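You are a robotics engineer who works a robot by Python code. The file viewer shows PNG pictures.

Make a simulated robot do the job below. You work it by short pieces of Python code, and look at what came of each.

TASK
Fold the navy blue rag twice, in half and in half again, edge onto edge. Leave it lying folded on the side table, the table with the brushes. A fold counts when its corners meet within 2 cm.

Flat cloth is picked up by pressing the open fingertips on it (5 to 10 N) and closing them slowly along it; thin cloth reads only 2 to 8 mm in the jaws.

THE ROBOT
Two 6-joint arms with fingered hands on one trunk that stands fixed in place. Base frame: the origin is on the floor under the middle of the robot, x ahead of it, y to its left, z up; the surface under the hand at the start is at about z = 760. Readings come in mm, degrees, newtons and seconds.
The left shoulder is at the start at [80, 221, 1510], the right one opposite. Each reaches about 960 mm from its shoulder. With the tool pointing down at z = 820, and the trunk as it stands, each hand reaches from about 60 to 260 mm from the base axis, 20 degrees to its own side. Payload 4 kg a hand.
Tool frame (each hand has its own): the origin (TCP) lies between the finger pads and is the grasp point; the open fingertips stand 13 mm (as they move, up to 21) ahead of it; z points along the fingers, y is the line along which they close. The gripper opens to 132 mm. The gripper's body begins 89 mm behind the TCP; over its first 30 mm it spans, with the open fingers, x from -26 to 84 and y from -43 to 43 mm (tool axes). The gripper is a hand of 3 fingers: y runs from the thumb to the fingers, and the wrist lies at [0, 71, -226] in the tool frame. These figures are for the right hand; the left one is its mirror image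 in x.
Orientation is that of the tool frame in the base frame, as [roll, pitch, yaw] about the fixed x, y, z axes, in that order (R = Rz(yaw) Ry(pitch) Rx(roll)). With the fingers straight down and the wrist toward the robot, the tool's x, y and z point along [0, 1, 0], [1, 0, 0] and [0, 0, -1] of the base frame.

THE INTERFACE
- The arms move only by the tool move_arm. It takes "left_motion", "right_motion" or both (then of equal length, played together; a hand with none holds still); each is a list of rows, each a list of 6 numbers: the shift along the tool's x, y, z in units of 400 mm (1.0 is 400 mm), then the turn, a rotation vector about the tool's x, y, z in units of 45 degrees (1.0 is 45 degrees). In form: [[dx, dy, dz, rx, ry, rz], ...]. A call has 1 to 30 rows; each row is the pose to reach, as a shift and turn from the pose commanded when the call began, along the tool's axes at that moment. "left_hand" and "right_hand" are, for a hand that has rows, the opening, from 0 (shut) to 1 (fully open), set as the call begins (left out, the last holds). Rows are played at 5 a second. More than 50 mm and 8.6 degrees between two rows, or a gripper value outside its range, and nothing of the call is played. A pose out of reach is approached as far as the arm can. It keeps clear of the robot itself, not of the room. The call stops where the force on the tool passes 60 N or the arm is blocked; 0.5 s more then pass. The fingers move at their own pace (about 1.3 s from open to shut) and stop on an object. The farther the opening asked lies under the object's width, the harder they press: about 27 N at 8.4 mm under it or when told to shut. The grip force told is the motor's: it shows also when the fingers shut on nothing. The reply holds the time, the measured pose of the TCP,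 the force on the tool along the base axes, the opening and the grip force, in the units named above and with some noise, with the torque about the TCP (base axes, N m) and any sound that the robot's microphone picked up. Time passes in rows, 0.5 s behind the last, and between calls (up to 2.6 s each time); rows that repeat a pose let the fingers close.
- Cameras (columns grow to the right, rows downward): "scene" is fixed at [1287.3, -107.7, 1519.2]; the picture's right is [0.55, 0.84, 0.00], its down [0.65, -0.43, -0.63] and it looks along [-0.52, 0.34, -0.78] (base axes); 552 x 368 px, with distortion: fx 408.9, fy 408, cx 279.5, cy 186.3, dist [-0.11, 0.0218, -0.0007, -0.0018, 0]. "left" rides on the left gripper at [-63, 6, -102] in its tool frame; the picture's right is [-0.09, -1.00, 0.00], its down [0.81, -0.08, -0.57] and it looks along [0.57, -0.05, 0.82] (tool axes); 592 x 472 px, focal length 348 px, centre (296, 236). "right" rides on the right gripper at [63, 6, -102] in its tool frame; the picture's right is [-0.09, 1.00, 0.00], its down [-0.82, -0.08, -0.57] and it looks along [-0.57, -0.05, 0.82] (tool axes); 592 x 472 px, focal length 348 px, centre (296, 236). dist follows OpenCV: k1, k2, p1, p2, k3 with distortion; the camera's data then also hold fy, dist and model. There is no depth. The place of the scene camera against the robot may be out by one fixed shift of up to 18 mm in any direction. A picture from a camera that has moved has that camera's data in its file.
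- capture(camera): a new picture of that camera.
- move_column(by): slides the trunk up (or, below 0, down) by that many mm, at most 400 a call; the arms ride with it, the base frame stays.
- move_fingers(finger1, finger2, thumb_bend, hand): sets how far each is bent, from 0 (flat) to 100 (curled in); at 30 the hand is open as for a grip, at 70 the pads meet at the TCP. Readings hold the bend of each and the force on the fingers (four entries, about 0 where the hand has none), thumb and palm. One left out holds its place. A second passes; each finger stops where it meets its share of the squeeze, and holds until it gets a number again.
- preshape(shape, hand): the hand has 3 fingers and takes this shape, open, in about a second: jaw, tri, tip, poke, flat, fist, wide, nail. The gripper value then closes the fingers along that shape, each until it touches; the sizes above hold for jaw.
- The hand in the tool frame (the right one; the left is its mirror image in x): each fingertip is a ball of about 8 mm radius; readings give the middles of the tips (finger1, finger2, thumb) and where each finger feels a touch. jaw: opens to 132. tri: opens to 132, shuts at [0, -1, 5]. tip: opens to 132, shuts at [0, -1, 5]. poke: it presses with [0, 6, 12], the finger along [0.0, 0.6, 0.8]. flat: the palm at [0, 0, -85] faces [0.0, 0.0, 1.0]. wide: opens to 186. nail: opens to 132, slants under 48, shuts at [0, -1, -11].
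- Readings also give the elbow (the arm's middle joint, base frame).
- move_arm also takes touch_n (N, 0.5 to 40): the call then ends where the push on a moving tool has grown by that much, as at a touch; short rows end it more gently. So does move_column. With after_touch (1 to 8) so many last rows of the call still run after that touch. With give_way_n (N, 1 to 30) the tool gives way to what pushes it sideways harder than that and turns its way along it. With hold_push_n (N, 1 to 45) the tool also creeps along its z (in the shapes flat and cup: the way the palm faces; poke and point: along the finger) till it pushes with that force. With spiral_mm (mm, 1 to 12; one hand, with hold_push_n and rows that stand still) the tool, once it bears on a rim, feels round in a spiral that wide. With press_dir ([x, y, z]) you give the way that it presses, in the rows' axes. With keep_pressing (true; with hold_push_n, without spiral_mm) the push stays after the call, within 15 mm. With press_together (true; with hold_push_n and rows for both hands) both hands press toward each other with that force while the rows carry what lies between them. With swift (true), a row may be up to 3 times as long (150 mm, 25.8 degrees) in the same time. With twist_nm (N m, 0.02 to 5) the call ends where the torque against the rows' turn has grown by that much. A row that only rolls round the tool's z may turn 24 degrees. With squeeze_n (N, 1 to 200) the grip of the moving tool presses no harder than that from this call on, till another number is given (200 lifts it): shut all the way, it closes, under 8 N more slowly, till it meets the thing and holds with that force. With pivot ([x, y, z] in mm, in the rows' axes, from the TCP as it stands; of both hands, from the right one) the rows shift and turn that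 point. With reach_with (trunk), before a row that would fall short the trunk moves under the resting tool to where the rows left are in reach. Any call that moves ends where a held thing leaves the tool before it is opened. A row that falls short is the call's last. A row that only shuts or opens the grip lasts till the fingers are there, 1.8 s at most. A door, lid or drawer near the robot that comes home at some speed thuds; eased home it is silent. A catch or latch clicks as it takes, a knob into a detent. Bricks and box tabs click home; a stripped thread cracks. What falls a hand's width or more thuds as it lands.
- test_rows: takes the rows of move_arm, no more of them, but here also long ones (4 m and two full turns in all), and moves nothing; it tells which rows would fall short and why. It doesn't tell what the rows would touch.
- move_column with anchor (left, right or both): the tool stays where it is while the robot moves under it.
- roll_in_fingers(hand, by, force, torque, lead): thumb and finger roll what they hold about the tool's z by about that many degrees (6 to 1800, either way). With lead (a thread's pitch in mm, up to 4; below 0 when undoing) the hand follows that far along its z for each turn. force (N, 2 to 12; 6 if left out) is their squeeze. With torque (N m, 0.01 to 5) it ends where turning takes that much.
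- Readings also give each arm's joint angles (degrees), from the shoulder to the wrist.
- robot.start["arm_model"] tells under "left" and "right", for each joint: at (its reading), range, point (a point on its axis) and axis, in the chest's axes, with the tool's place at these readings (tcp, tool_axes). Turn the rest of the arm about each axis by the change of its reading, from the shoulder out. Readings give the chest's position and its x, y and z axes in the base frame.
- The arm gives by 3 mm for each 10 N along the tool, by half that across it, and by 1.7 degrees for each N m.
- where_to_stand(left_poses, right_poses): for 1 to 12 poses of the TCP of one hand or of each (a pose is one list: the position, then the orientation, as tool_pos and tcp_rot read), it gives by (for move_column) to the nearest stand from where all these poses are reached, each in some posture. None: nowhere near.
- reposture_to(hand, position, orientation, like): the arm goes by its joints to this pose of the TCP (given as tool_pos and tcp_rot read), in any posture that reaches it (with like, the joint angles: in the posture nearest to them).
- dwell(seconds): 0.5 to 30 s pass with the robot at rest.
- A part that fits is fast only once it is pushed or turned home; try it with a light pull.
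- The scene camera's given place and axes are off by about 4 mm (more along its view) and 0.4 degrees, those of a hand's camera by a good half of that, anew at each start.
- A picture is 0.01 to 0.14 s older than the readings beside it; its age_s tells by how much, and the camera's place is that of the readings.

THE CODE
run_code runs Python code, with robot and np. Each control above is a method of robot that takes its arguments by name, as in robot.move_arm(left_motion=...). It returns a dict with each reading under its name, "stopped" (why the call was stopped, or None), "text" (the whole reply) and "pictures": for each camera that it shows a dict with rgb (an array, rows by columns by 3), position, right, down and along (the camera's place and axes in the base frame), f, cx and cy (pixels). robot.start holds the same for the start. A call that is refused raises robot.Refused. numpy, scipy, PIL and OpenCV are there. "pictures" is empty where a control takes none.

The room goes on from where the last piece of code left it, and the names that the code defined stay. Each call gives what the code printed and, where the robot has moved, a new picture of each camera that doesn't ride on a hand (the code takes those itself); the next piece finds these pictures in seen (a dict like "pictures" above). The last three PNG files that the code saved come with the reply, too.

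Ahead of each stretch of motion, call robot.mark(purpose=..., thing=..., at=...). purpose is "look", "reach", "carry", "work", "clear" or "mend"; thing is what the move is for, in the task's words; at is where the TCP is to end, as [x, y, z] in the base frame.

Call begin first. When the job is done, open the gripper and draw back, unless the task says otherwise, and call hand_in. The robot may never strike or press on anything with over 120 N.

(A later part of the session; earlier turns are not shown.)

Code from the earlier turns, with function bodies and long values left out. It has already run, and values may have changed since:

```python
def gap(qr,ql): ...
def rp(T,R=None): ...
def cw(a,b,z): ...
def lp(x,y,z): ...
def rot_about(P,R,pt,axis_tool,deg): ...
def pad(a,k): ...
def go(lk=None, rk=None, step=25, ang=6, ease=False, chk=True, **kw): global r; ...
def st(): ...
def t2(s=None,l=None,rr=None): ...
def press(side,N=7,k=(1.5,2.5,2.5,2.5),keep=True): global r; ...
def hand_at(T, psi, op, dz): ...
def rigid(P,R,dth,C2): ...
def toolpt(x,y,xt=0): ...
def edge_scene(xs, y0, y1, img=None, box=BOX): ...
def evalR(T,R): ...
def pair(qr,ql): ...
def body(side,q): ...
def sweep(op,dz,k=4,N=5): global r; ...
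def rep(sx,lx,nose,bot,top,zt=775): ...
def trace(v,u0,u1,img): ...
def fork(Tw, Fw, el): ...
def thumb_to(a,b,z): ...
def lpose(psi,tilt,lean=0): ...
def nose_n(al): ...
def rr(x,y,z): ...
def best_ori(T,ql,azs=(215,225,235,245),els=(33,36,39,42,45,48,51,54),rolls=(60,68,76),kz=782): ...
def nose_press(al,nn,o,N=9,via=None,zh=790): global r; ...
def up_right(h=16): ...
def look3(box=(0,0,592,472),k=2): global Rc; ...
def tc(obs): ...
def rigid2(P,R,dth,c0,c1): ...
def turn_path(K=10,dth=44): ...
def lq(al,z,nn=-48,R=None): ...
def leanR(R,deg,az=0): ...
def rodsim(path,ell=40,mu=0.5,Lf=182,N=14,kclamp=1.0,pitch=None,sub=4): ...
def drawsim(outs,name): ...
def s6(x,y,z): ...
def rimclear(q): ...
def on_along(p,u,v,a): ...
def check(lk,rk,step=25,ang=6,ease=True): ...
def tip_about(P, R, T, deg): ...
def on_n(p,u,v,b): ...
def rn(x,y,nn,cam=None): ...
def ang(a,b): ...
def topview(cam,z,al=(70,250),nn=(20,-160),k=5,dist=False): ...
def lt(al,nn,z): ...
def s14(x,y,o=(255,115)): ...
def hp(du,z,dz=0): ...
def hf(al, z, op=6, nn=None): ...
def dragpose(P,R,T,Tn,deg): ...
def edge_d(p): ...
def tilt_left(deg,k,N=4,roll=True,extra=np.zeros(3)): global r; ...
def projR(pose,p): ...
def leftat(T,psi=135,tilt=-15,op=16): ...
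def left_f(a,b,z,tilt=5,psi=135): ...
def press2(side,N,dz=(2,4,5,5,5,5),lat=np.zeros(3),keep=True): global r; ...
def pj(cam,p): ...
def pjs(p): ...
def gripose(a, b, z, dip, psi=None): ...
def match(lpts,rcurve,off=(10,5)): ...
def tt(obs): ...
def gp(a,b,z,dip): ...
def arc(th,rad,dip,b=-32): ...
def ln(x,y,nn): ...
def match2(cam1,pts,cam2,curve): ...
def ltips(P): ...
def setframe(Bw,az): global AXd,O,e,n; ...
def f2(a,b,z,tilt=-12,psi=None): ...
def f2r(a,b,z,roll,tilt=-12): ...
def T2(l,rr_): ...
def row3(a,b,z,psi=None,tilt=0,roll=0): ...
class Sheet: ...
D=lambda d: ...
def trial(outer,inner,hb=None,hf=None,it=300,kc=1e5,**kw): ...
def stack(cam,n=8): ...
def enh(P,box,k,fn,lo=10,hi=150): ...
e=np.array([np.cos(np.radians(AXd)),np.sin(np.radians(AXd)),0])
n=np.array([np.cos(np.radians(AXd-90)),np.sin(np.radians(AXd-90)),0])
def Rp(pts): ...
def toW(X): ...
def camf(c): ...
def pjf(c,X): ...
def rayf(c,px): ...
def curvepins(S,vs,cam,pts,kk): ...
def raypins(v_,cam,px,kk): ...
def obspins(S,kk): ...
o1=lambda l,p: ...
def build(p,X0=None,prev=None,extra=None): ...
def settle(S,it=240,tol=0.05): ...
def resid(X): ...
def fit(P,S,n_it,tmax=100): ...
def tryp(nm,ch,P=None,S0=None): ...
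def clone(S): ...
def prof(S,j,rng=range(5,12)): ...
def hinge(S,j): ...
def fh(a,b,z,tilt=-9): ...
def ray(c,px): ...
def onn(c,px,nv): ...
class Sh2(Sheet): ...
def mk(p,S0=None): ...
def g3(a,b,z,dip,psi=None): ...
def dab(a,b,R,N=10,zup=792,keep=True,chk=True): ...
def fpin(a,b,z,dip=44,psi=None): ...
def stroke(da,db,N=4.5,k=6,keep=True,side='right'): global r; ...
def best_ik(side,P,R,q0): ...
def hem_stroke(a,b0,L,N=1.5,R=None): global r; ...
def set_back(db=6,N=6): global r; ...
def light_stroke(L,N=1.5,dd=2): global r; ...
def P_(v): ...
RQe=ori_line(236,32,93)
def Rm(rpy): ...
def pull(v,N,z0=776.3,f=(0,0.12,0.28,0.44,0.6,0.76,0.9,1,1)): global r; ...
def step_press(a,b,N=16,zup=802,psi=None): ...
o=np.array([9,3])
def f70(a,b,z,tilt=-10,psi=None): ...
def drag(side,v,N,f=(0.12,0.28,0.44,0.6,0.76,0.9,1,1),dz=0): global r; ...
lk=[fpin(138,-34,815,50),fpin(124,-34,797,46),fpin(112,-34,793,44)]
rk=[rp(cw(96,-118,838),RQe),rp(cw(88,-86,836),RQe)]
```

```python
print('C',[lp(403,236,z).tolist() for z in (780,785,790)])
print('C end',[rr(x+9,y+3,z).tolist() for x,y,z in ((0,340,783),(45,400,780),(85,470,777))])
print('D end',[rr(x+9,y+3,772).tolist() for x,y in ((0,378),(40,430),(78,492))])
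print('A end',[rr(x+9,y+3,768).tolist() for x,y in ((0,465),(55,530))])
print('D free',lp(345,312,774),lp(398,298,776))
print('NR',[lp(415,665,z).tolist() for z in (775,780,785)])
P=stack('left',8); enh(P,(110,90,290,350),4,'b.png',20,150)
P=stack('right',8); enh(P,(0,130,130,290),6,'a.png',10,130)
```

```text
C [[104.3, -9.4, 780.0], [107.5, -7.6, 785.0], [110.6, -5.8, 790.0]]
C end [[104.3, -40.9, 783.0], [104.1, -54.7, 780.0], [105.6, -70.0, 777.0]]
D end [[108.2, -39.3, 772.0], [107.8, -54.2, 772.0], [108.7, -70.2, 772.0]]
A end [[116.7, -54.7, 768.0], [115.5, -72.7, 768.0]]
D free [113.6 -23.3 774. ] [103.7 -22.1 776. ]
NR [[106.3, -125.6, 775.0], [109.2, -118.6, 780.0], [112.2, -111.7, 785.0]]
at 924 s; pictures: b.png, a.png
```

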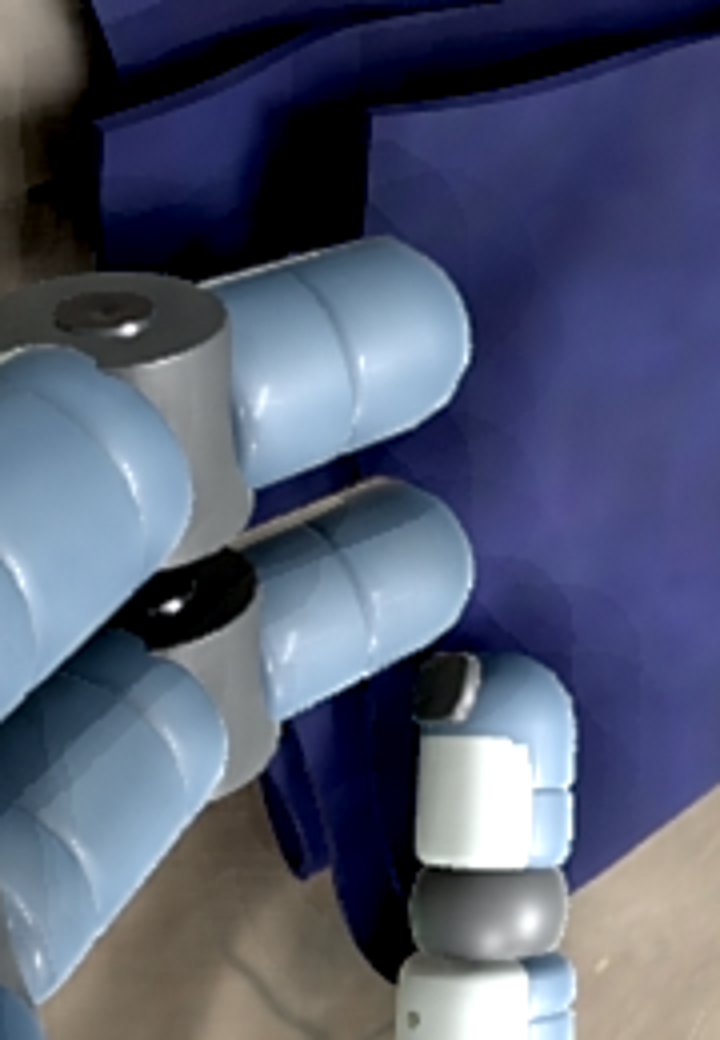

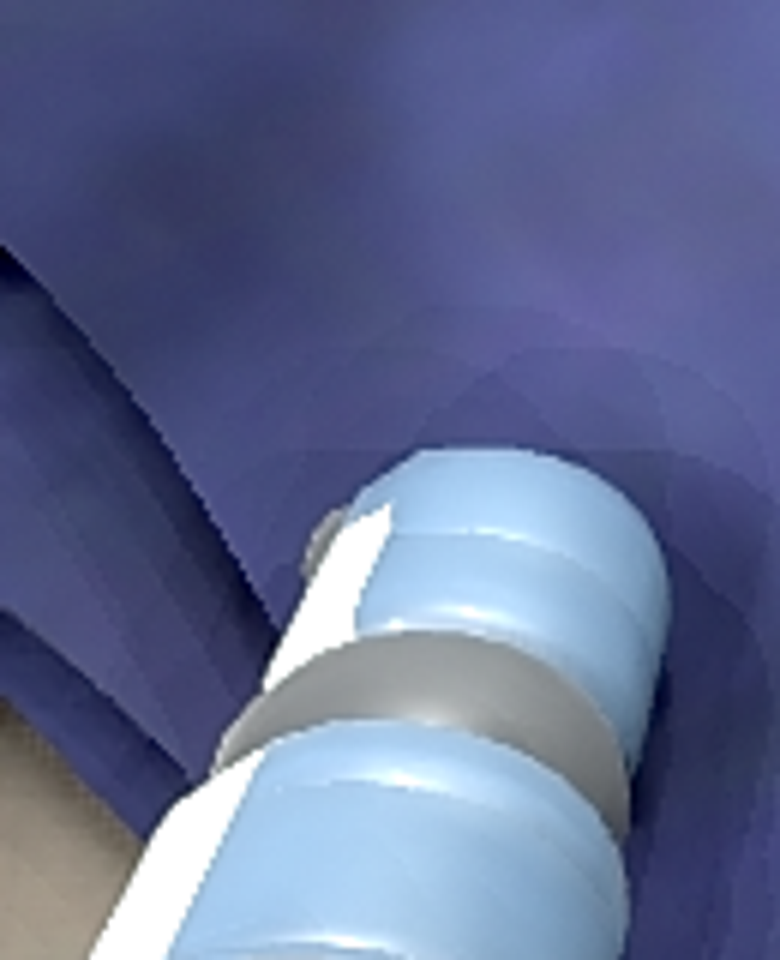

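```python
robot.mark(purpose='work',thing='navy blue rag',at=fpin(114,-43,776,46)[0].round().tolist())
go([fpin(115,-43,790,46),fpin(114.5,-43,783,46)],None,step=7,chk=False)
press2('left',6,dz=(3,6,7,7))
press2('right',1.5,dz=(3,5,6,6))
look3()
```

```text
t 925.1 None L [[111.4, -31.0, 783.6], [111.7, -55.1, 783.3], [66.9, -42.5, 829.2]] [0.0, -1.4, 0.5] R thumb [92.3, -82.5, 784.7] [0.1, -0.7, 0.9]
t 926.5 None L [[113.3, -29.3, 772.7], [112.7, -53.8, 772.3], [69.7, -41.7, 816.4]] [-1.1, -0.4, 5.6] R thumb [92.6, -82.7, 785.0] [-1.2, 1.1, 0.0]
t 927.6 None L [[113.5, -30.0, 773.5], [113.0, -55.2, 774.8], [68.1, -42.0, 820.3]] [1.6, -1.1, 8.5] R thumb [91.8, -82.3, 777.2] [-0.9, 0.1, 1.7]
at 928 s; pictures: scene, b.png, c.png, a.png
```

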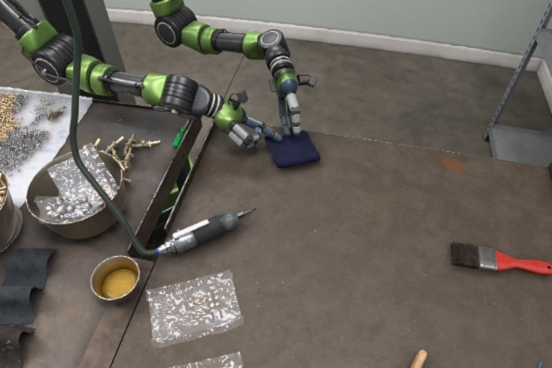

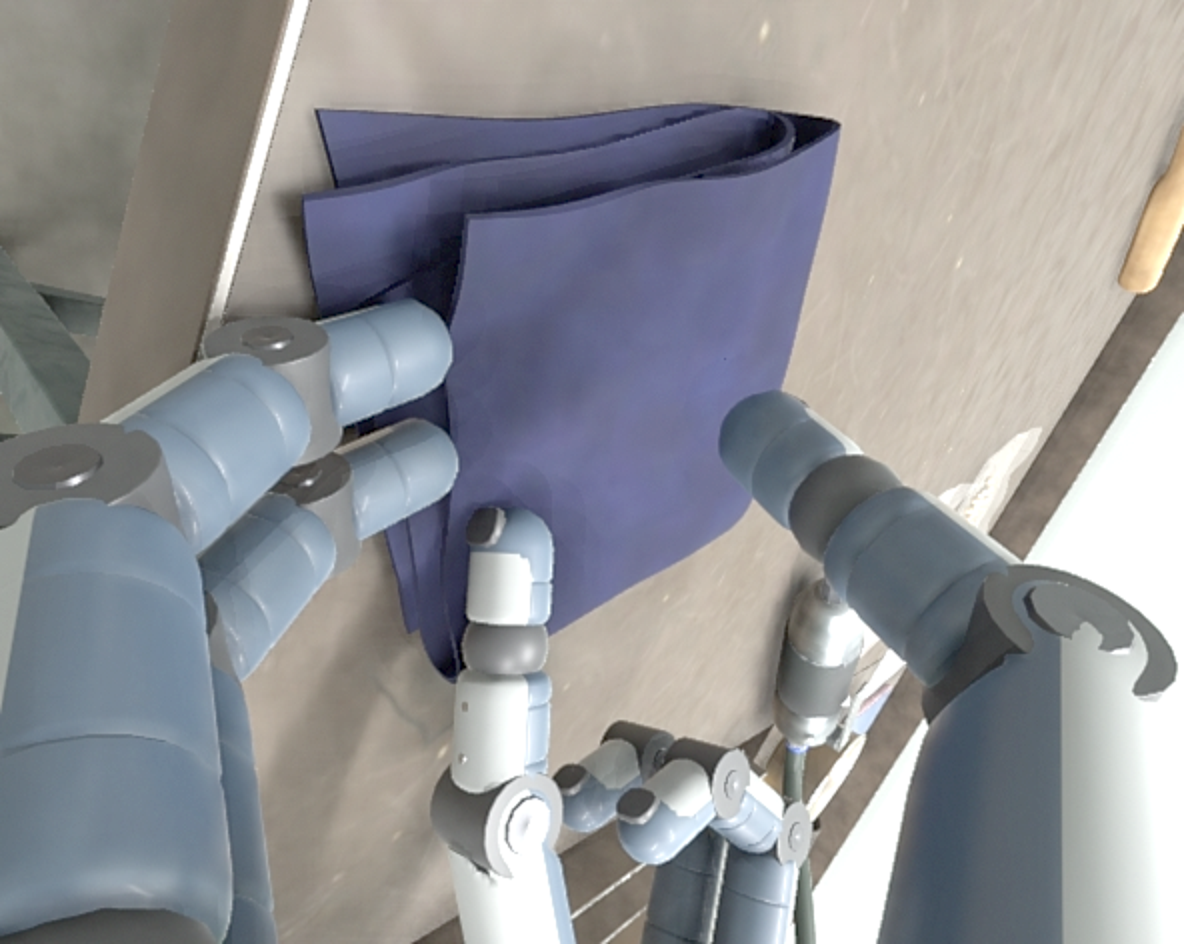

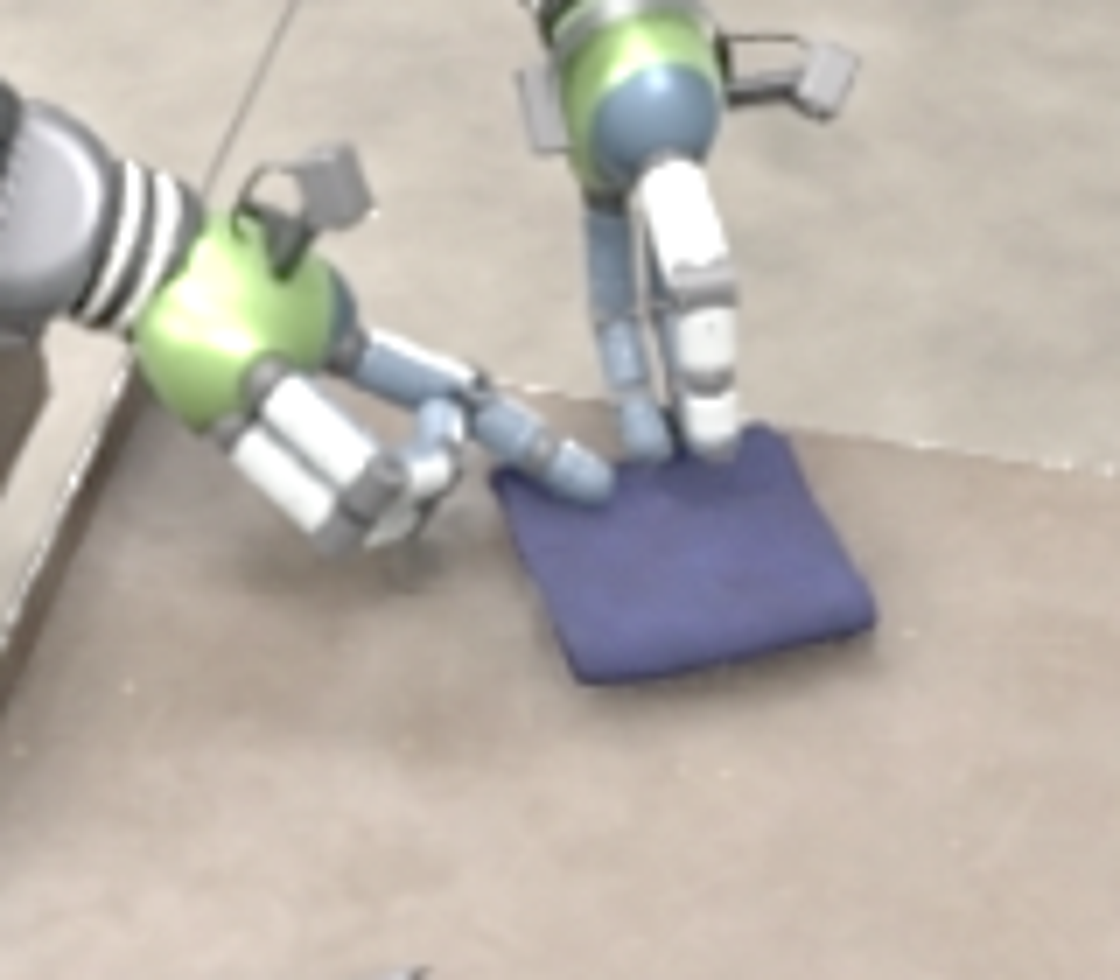

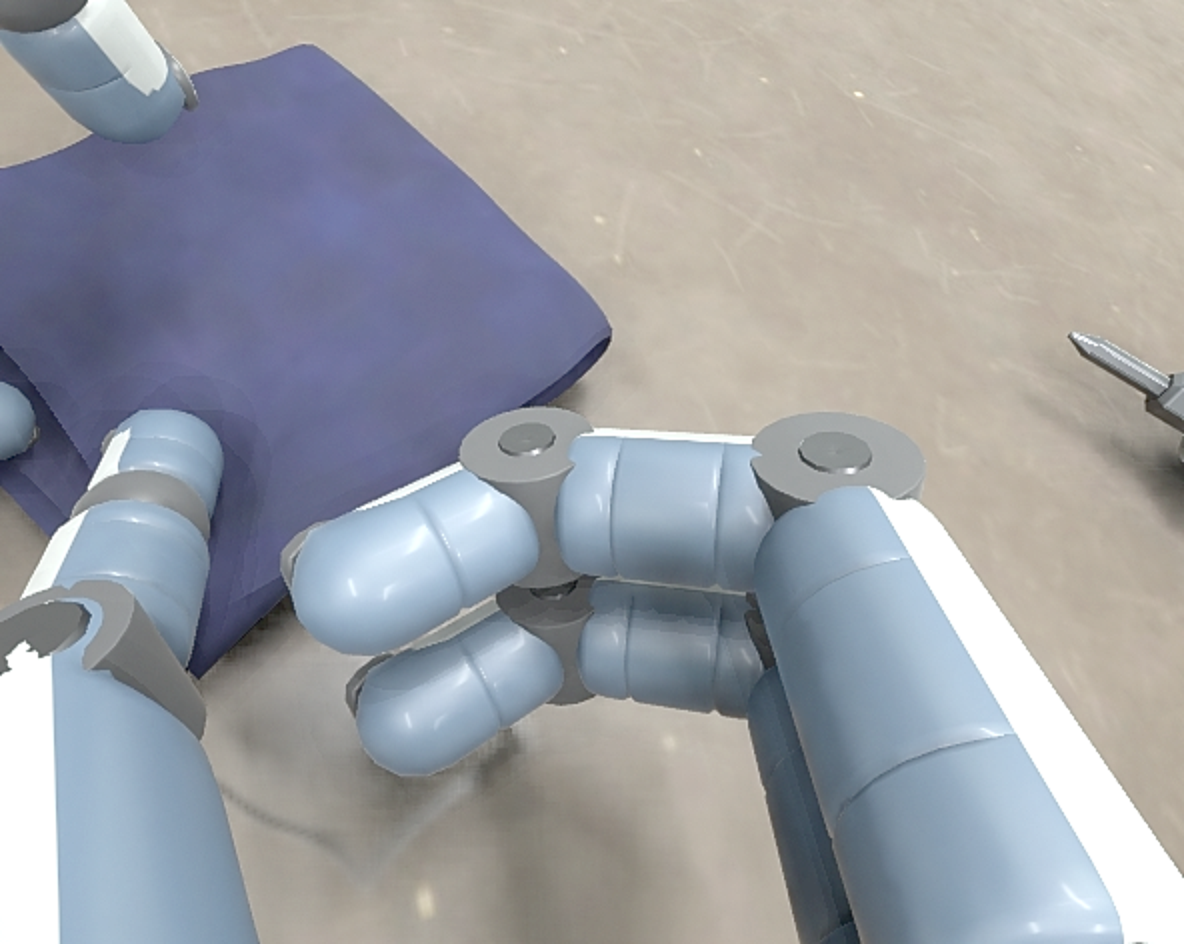

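```python
print('NR',[lp(455,682,z).tolist() for z in (772,776,780)], 'C',lp(466,214,783))
robot.mark(purpose='work',thing='navy blue rag',at=rp(cw(91,-116,777),RQe)[0].round().tolist())
drag('right',-18*n,1.5)
look3()
```

```text
NR [[105.4, -123.9, 772.0], [108.0, -118.0, 776.0], [110.6, -112.0, 780.0]] C [108.2  -7.9 783. ]
t 929.8 None L [[114.1, -31.1, 772.0], [113.5, -55.2, 772.4], [68.0, -42.3, 819.0]] [0.8, -0.9, 5.5] R thumb [92.5, -99.0, 777.5] [0.6, 0.0, 1.6]
at 930 s; pictures: scene, b.png, c.png, a.png
```

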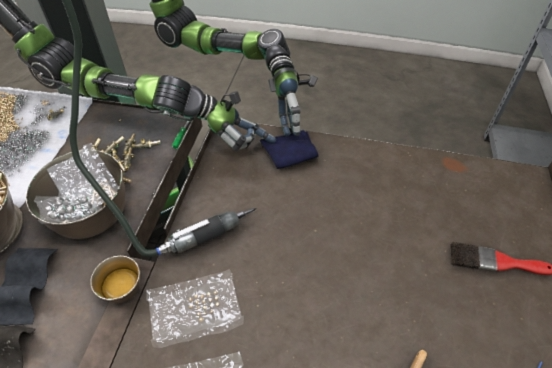

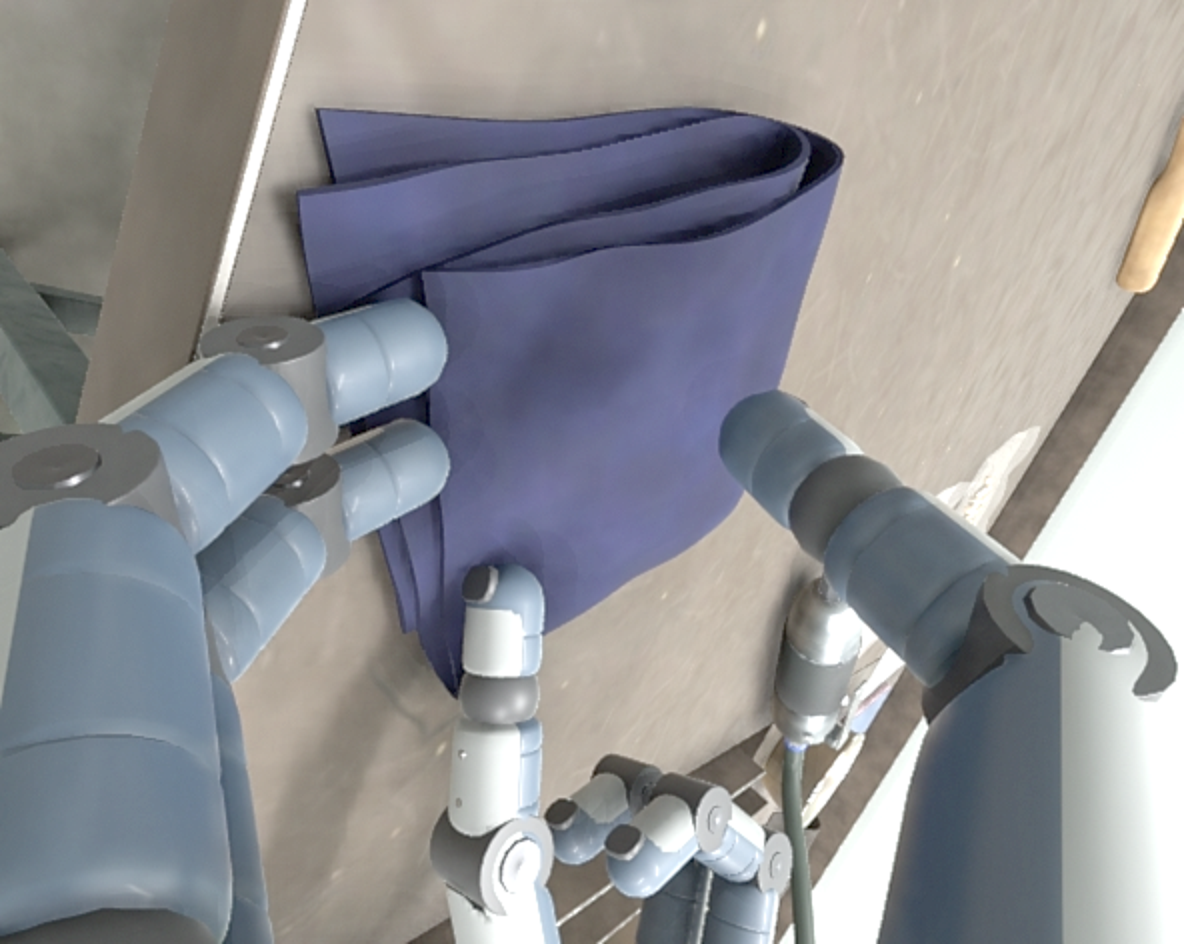

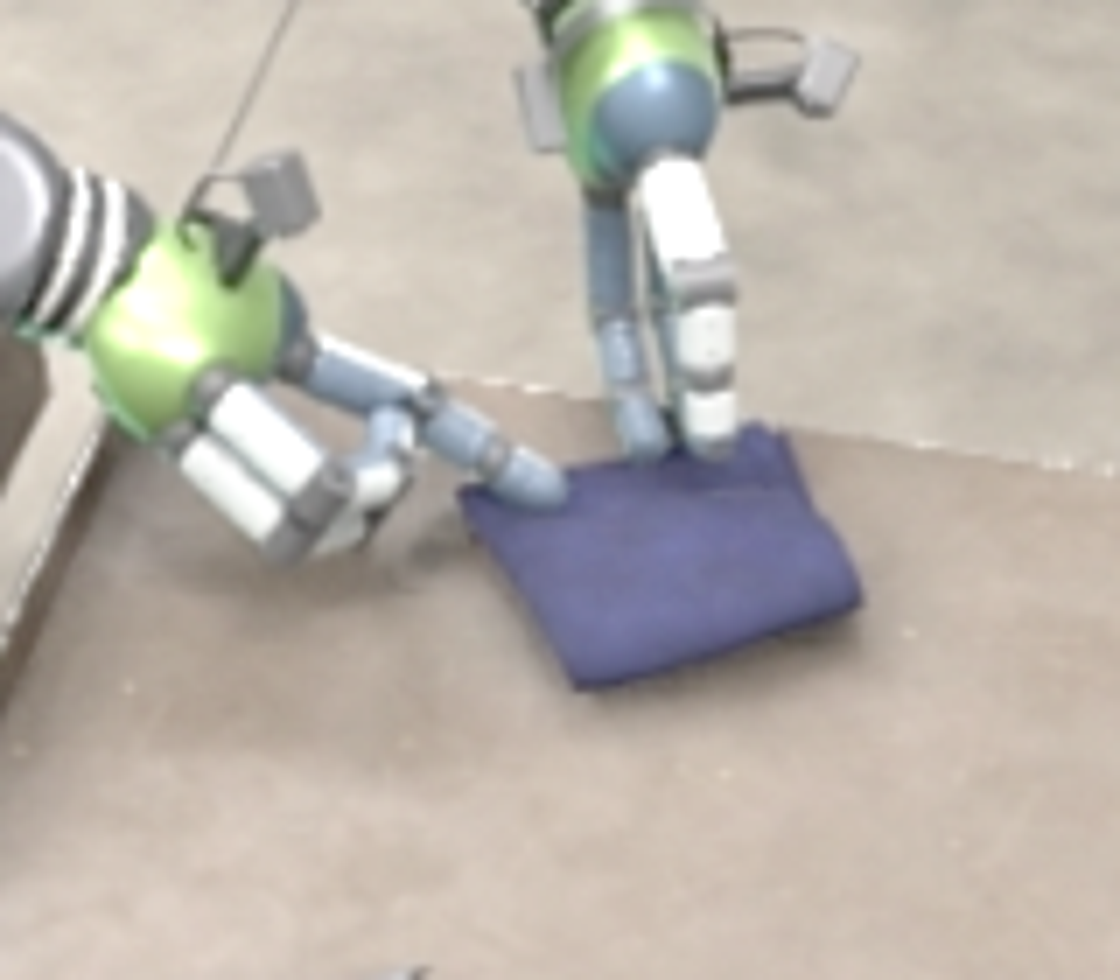

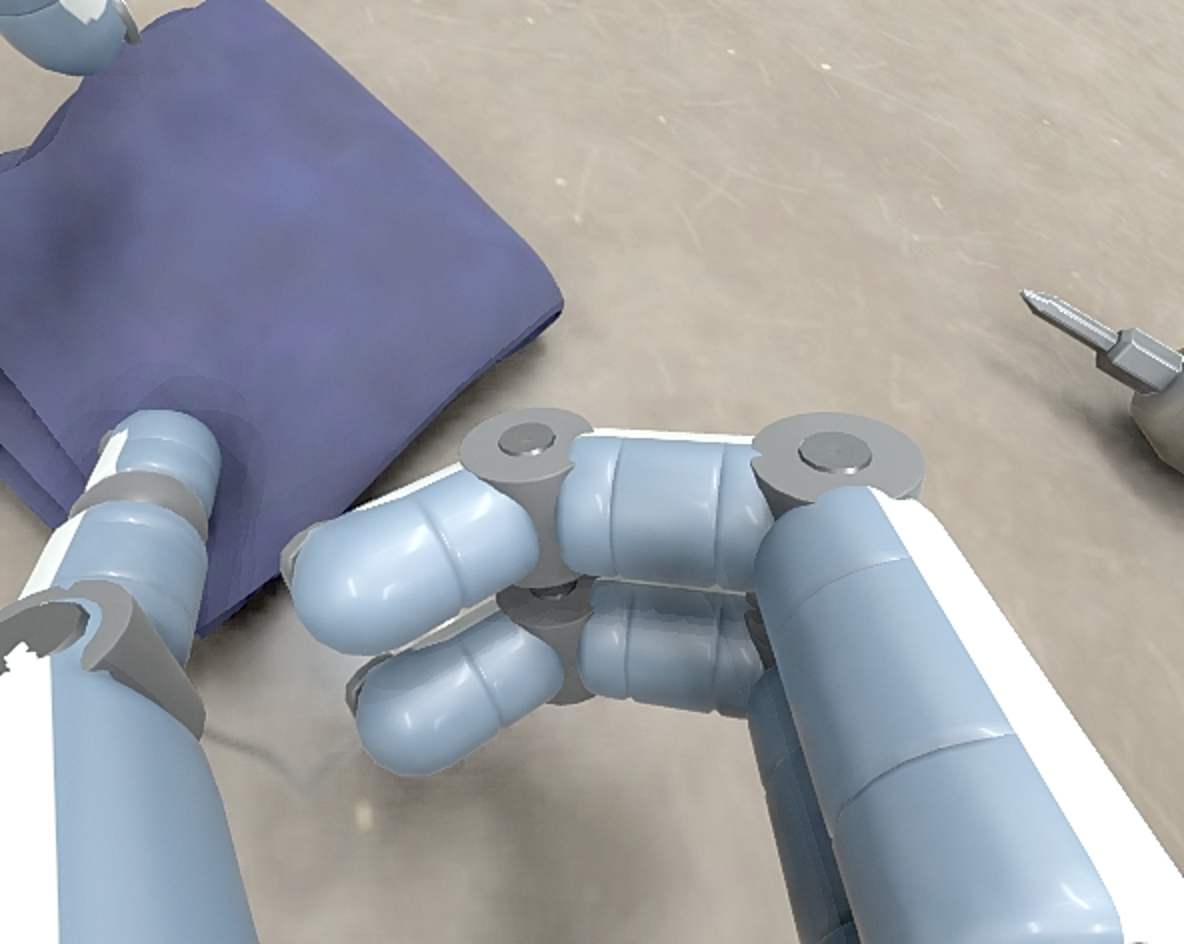

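```python
print('NR',[lp(455,697,z).tolist() for z in (770,774,778)], 'C',lp(424,270,778), t2(s=(458,495),l=(456,697)))
drag('right',-17*n-2*e,1.5)
look3()
```

```text
NR [[103.5, -134.8, 770.0], [106.2, -128.5, 774.0], [108.8, -122.3, 778.0]] C [111.8 -17.4 778. ] ([104.3, -128.6, 772.4], 1.9)
t 931.7 None L [[113.7, -31.3, 772.6], [113.7, -54.1, 772.1], [68.1, -42.1, 818.7]] [-1.4, -0.2, 6.9] R thumb [90.3, -116.3, 775.1] [-0.6, 0.3, 0.4]
at 932 s; pictures: scene, b.png, c.png, a.png
```

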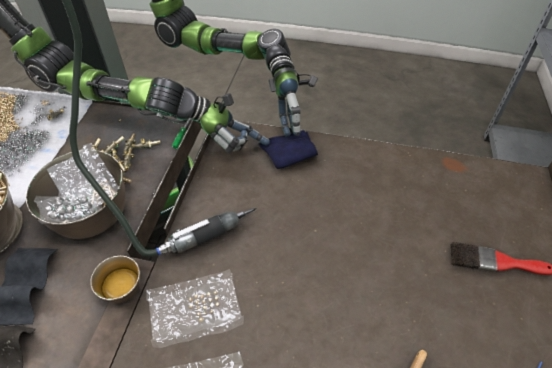

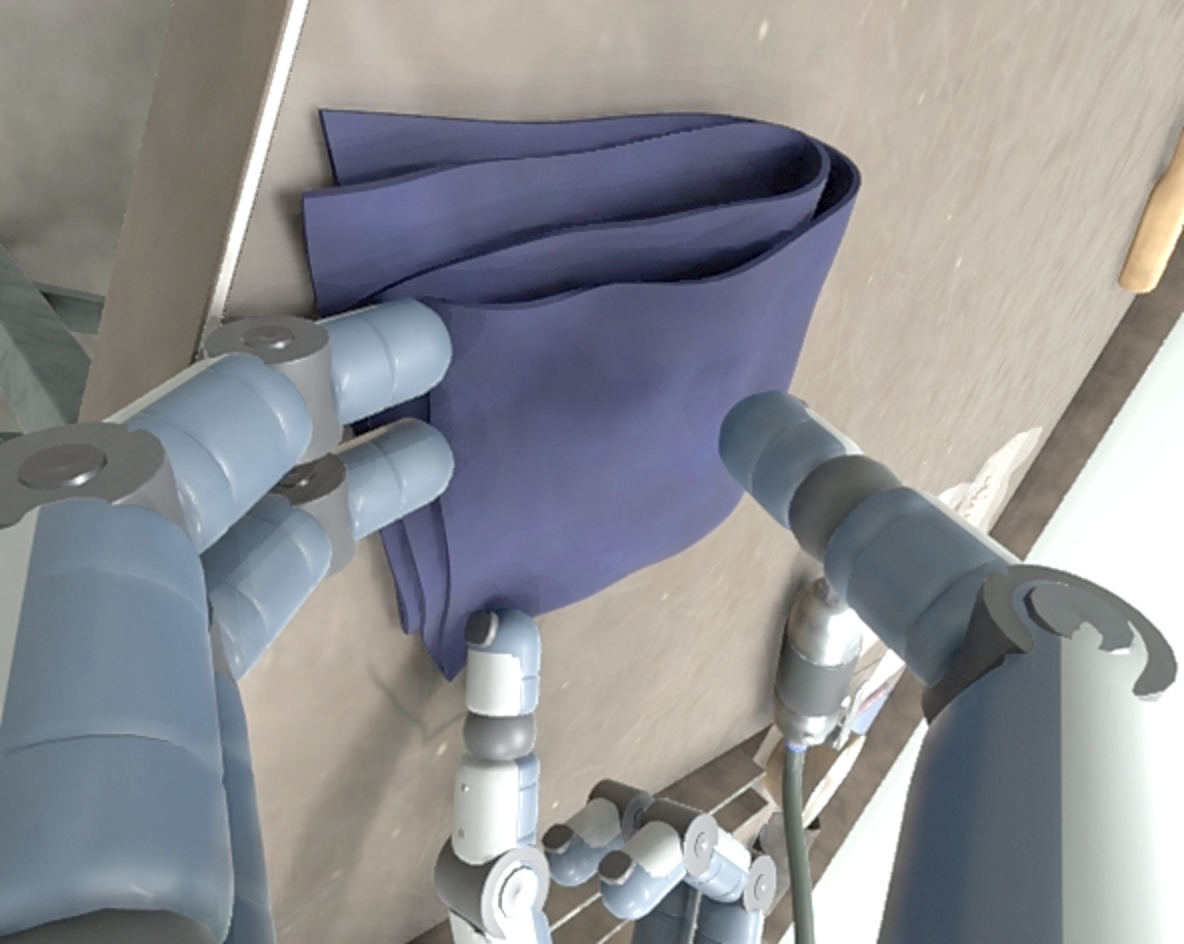

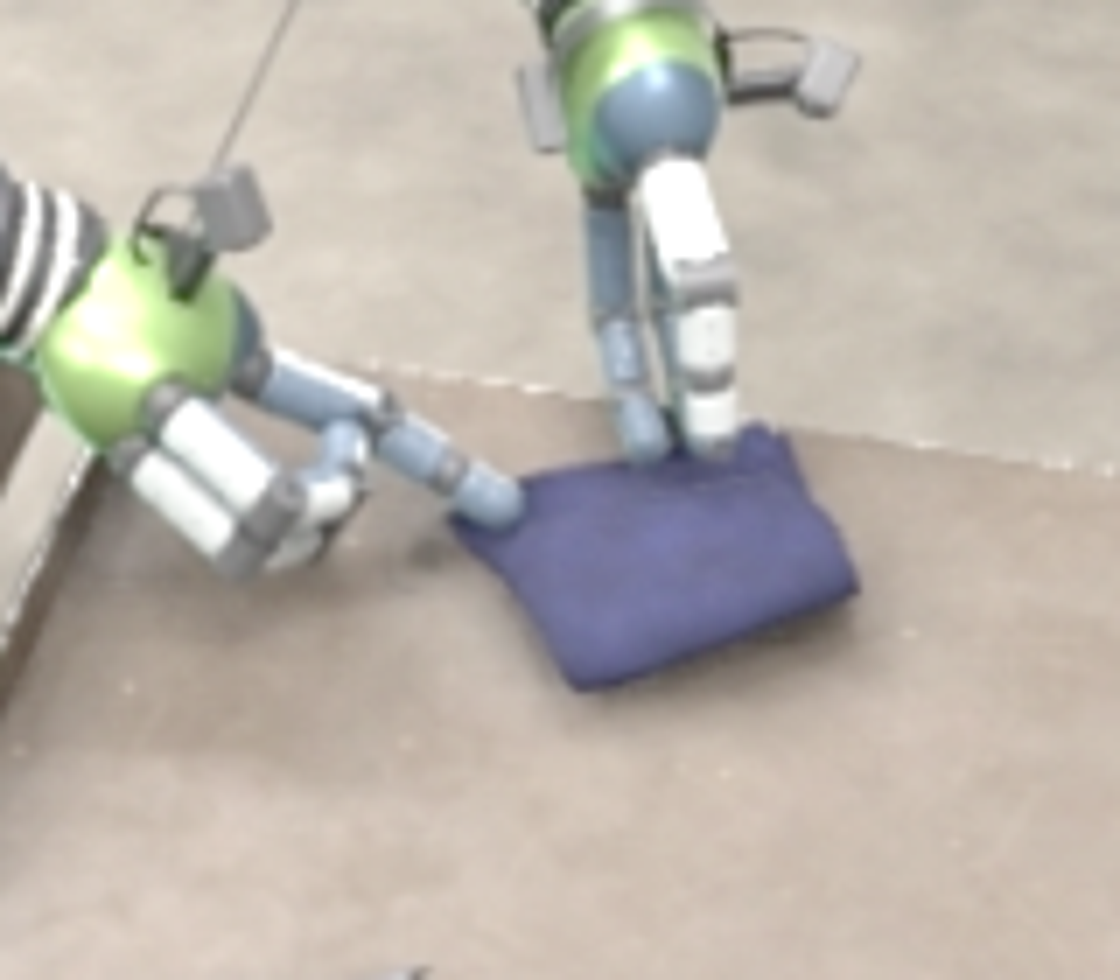

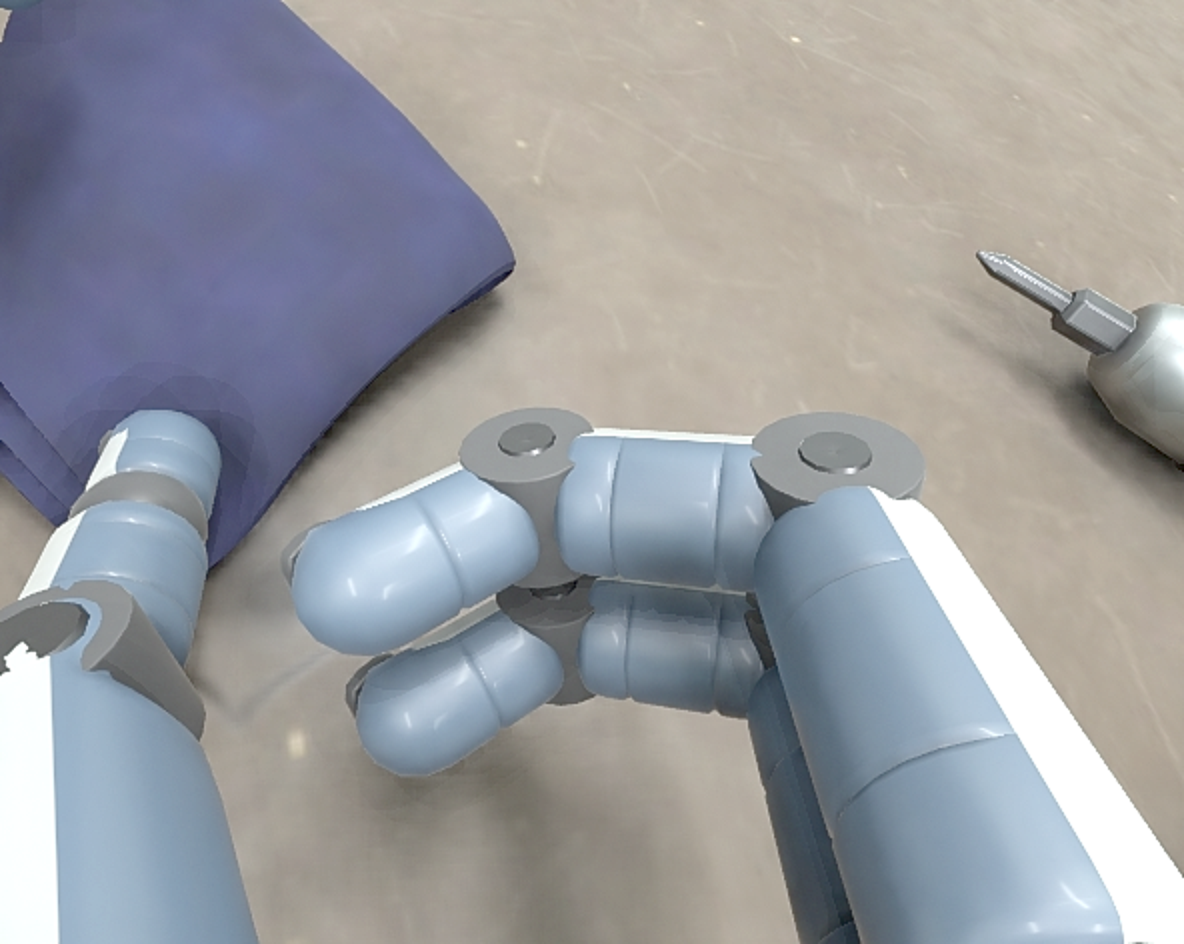

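```python
print('NR',t2(s=(447,520),l=(449,680)),[lp(449,680,z).tolist() for z in (764,767,770)])
print('C',[lp(428,297,z).tolist() for z in (772,776,780)])
print('D free',[lp(*p,770).tolist() for p in ((345,308),(400,283),(450,262))])
print('B',lp(321,110,764),'A',lp(304,193,772),'NL',lp(410,633,764))
print('hem',[rr(x+9,y+3,z).tolist() for x,y,z in ((210,568,765),(255,520,766),(300,460,768),(370,380,772),(450,312,775),(515,263,778))])
P=stack('left',8); enh(P,(140,120,290,360),4,'b.png',20,150)
```

```text
NR ([100.8, -133.5, 763.5], 1.5) [[101.6, -134.8, 764.0], [103.5, -130.3, 767.0], [105.4, -125.9, 770.0]]
C [[107.8, -24.2, 772.0], [110.3, -22.3, 776.0], [112.8, -20.5, 780.0]]
D free [[121.5, -23.9, 770.0], [111.6, -21.7, 770.0], [101.9, -19.8, 770.0]]
B [118.7   2.7 764. ] A [126.3  -5.9 772. ] NL [ 111.8 -109.3  764. ]
hem [[97.2, -133.5, 765.0], [86.0, -130.3, 766.0], [72.6, -124.9, 768.0], [51.4, -118.6, 772.0], [27.0, -114.6, 775.0], [6.1, -112.6, 778.0]]
at 932 s; pictures: b.png
```

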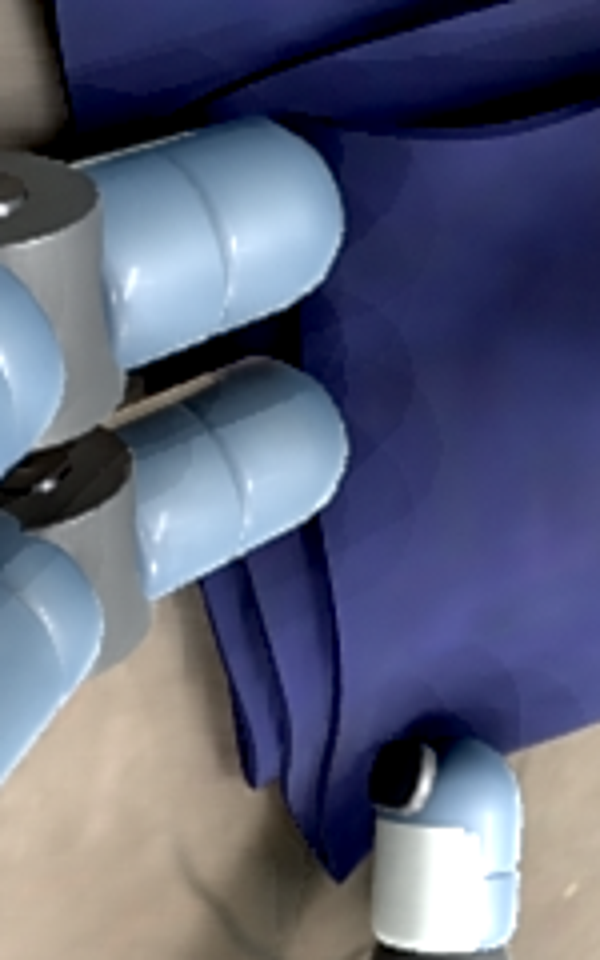

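```python
press2('right',8,dz=(1,2,3,3),lat=-4*n)
r=robot.dwell(seconds=30); st()
look3()
```

```text
t 932.8 None L [[114.1, -31.5, 772.4], [114.2, -54.3, 771.9], [68.6, -42.3, 818.5]] [-0.2, -1.0, 5.5] R thumb [91.4, -117.9, 773.3] [1.0, 2.1, 6.8]
t 962.8 None L [[113.9, -31.5, 772.5], [114.0, -54.3, 772.0], [68.3, -42.3, 818.6]] [-0.9, 0.0, 5.2] R thumb [91.5, -118.0, 773.3] [0.8, 1.4, 6.7]
at 963 s; pictures: scene, b.png, c.png, a.png
```

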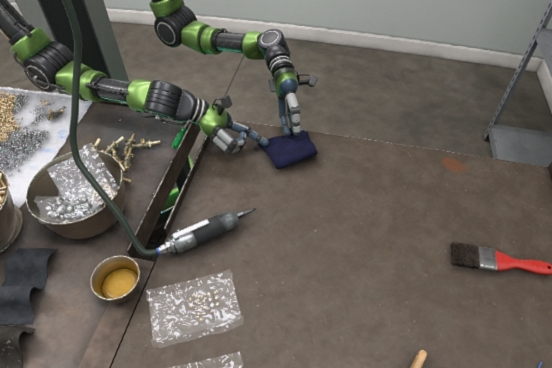

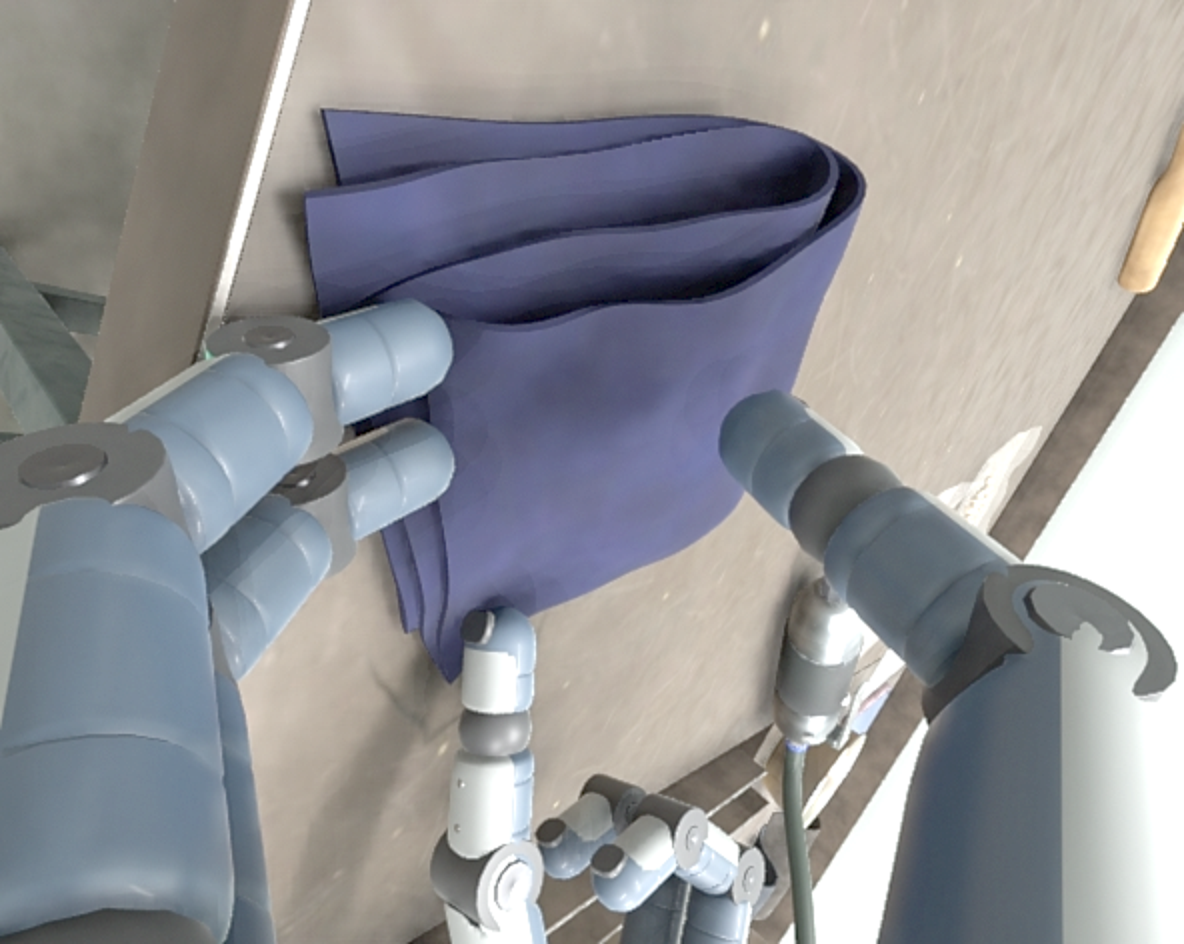

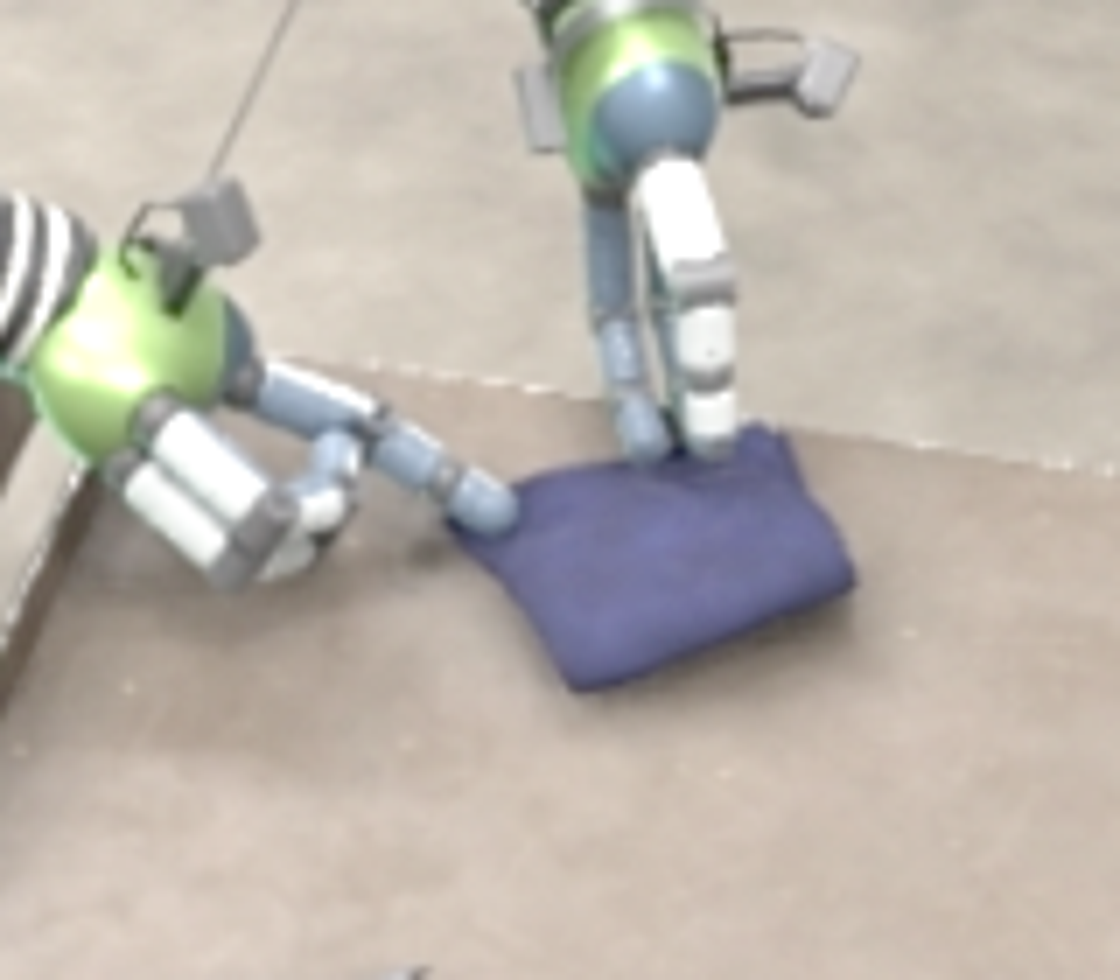

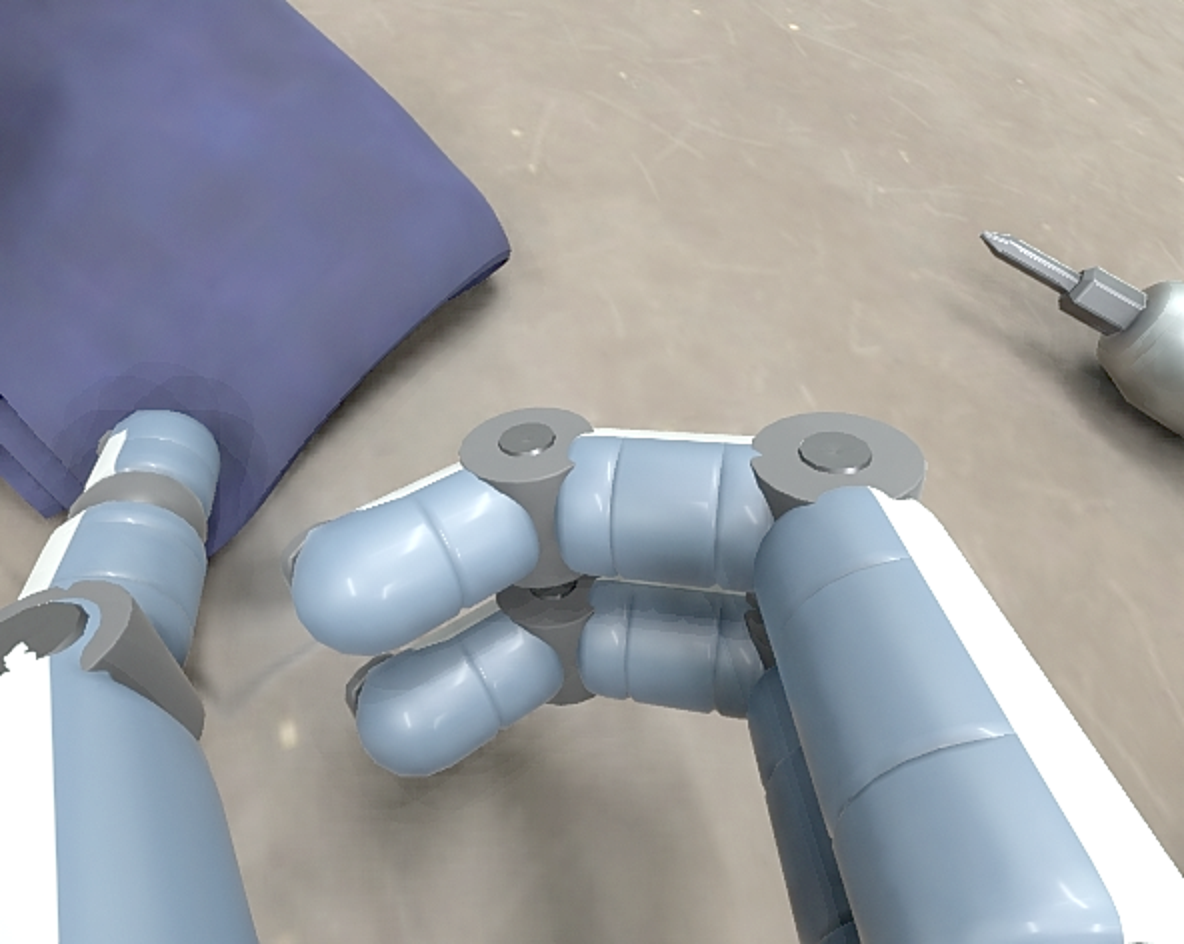

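```python
robot.mark(purpose='clear',thing='navy blue rag',at=rp(cw(92,-128,826),RQe)[0].round().tolist())
go(None,[rp(cw(91,-116,790),RQe),rp(cw(91,-114,806),RQe),rp(cw(92,-124,826),RQe)],step=12)
look3()
```

```text
rows 5 err 0.0 gap 48.0 hose 124.0 low 862.0
t 964.4 None L [[113.8, -30.0, 772.2], [113.9, -52.8, 771.7], [68.3, -40.8, 818.3]] [0.0, -1.2, 5.3] R thumb [92.8, -124.2, 820.4] [0.0, 0.2, 0.1]
at 964 s; pictures: scene, b.png, c.png, a.png
```

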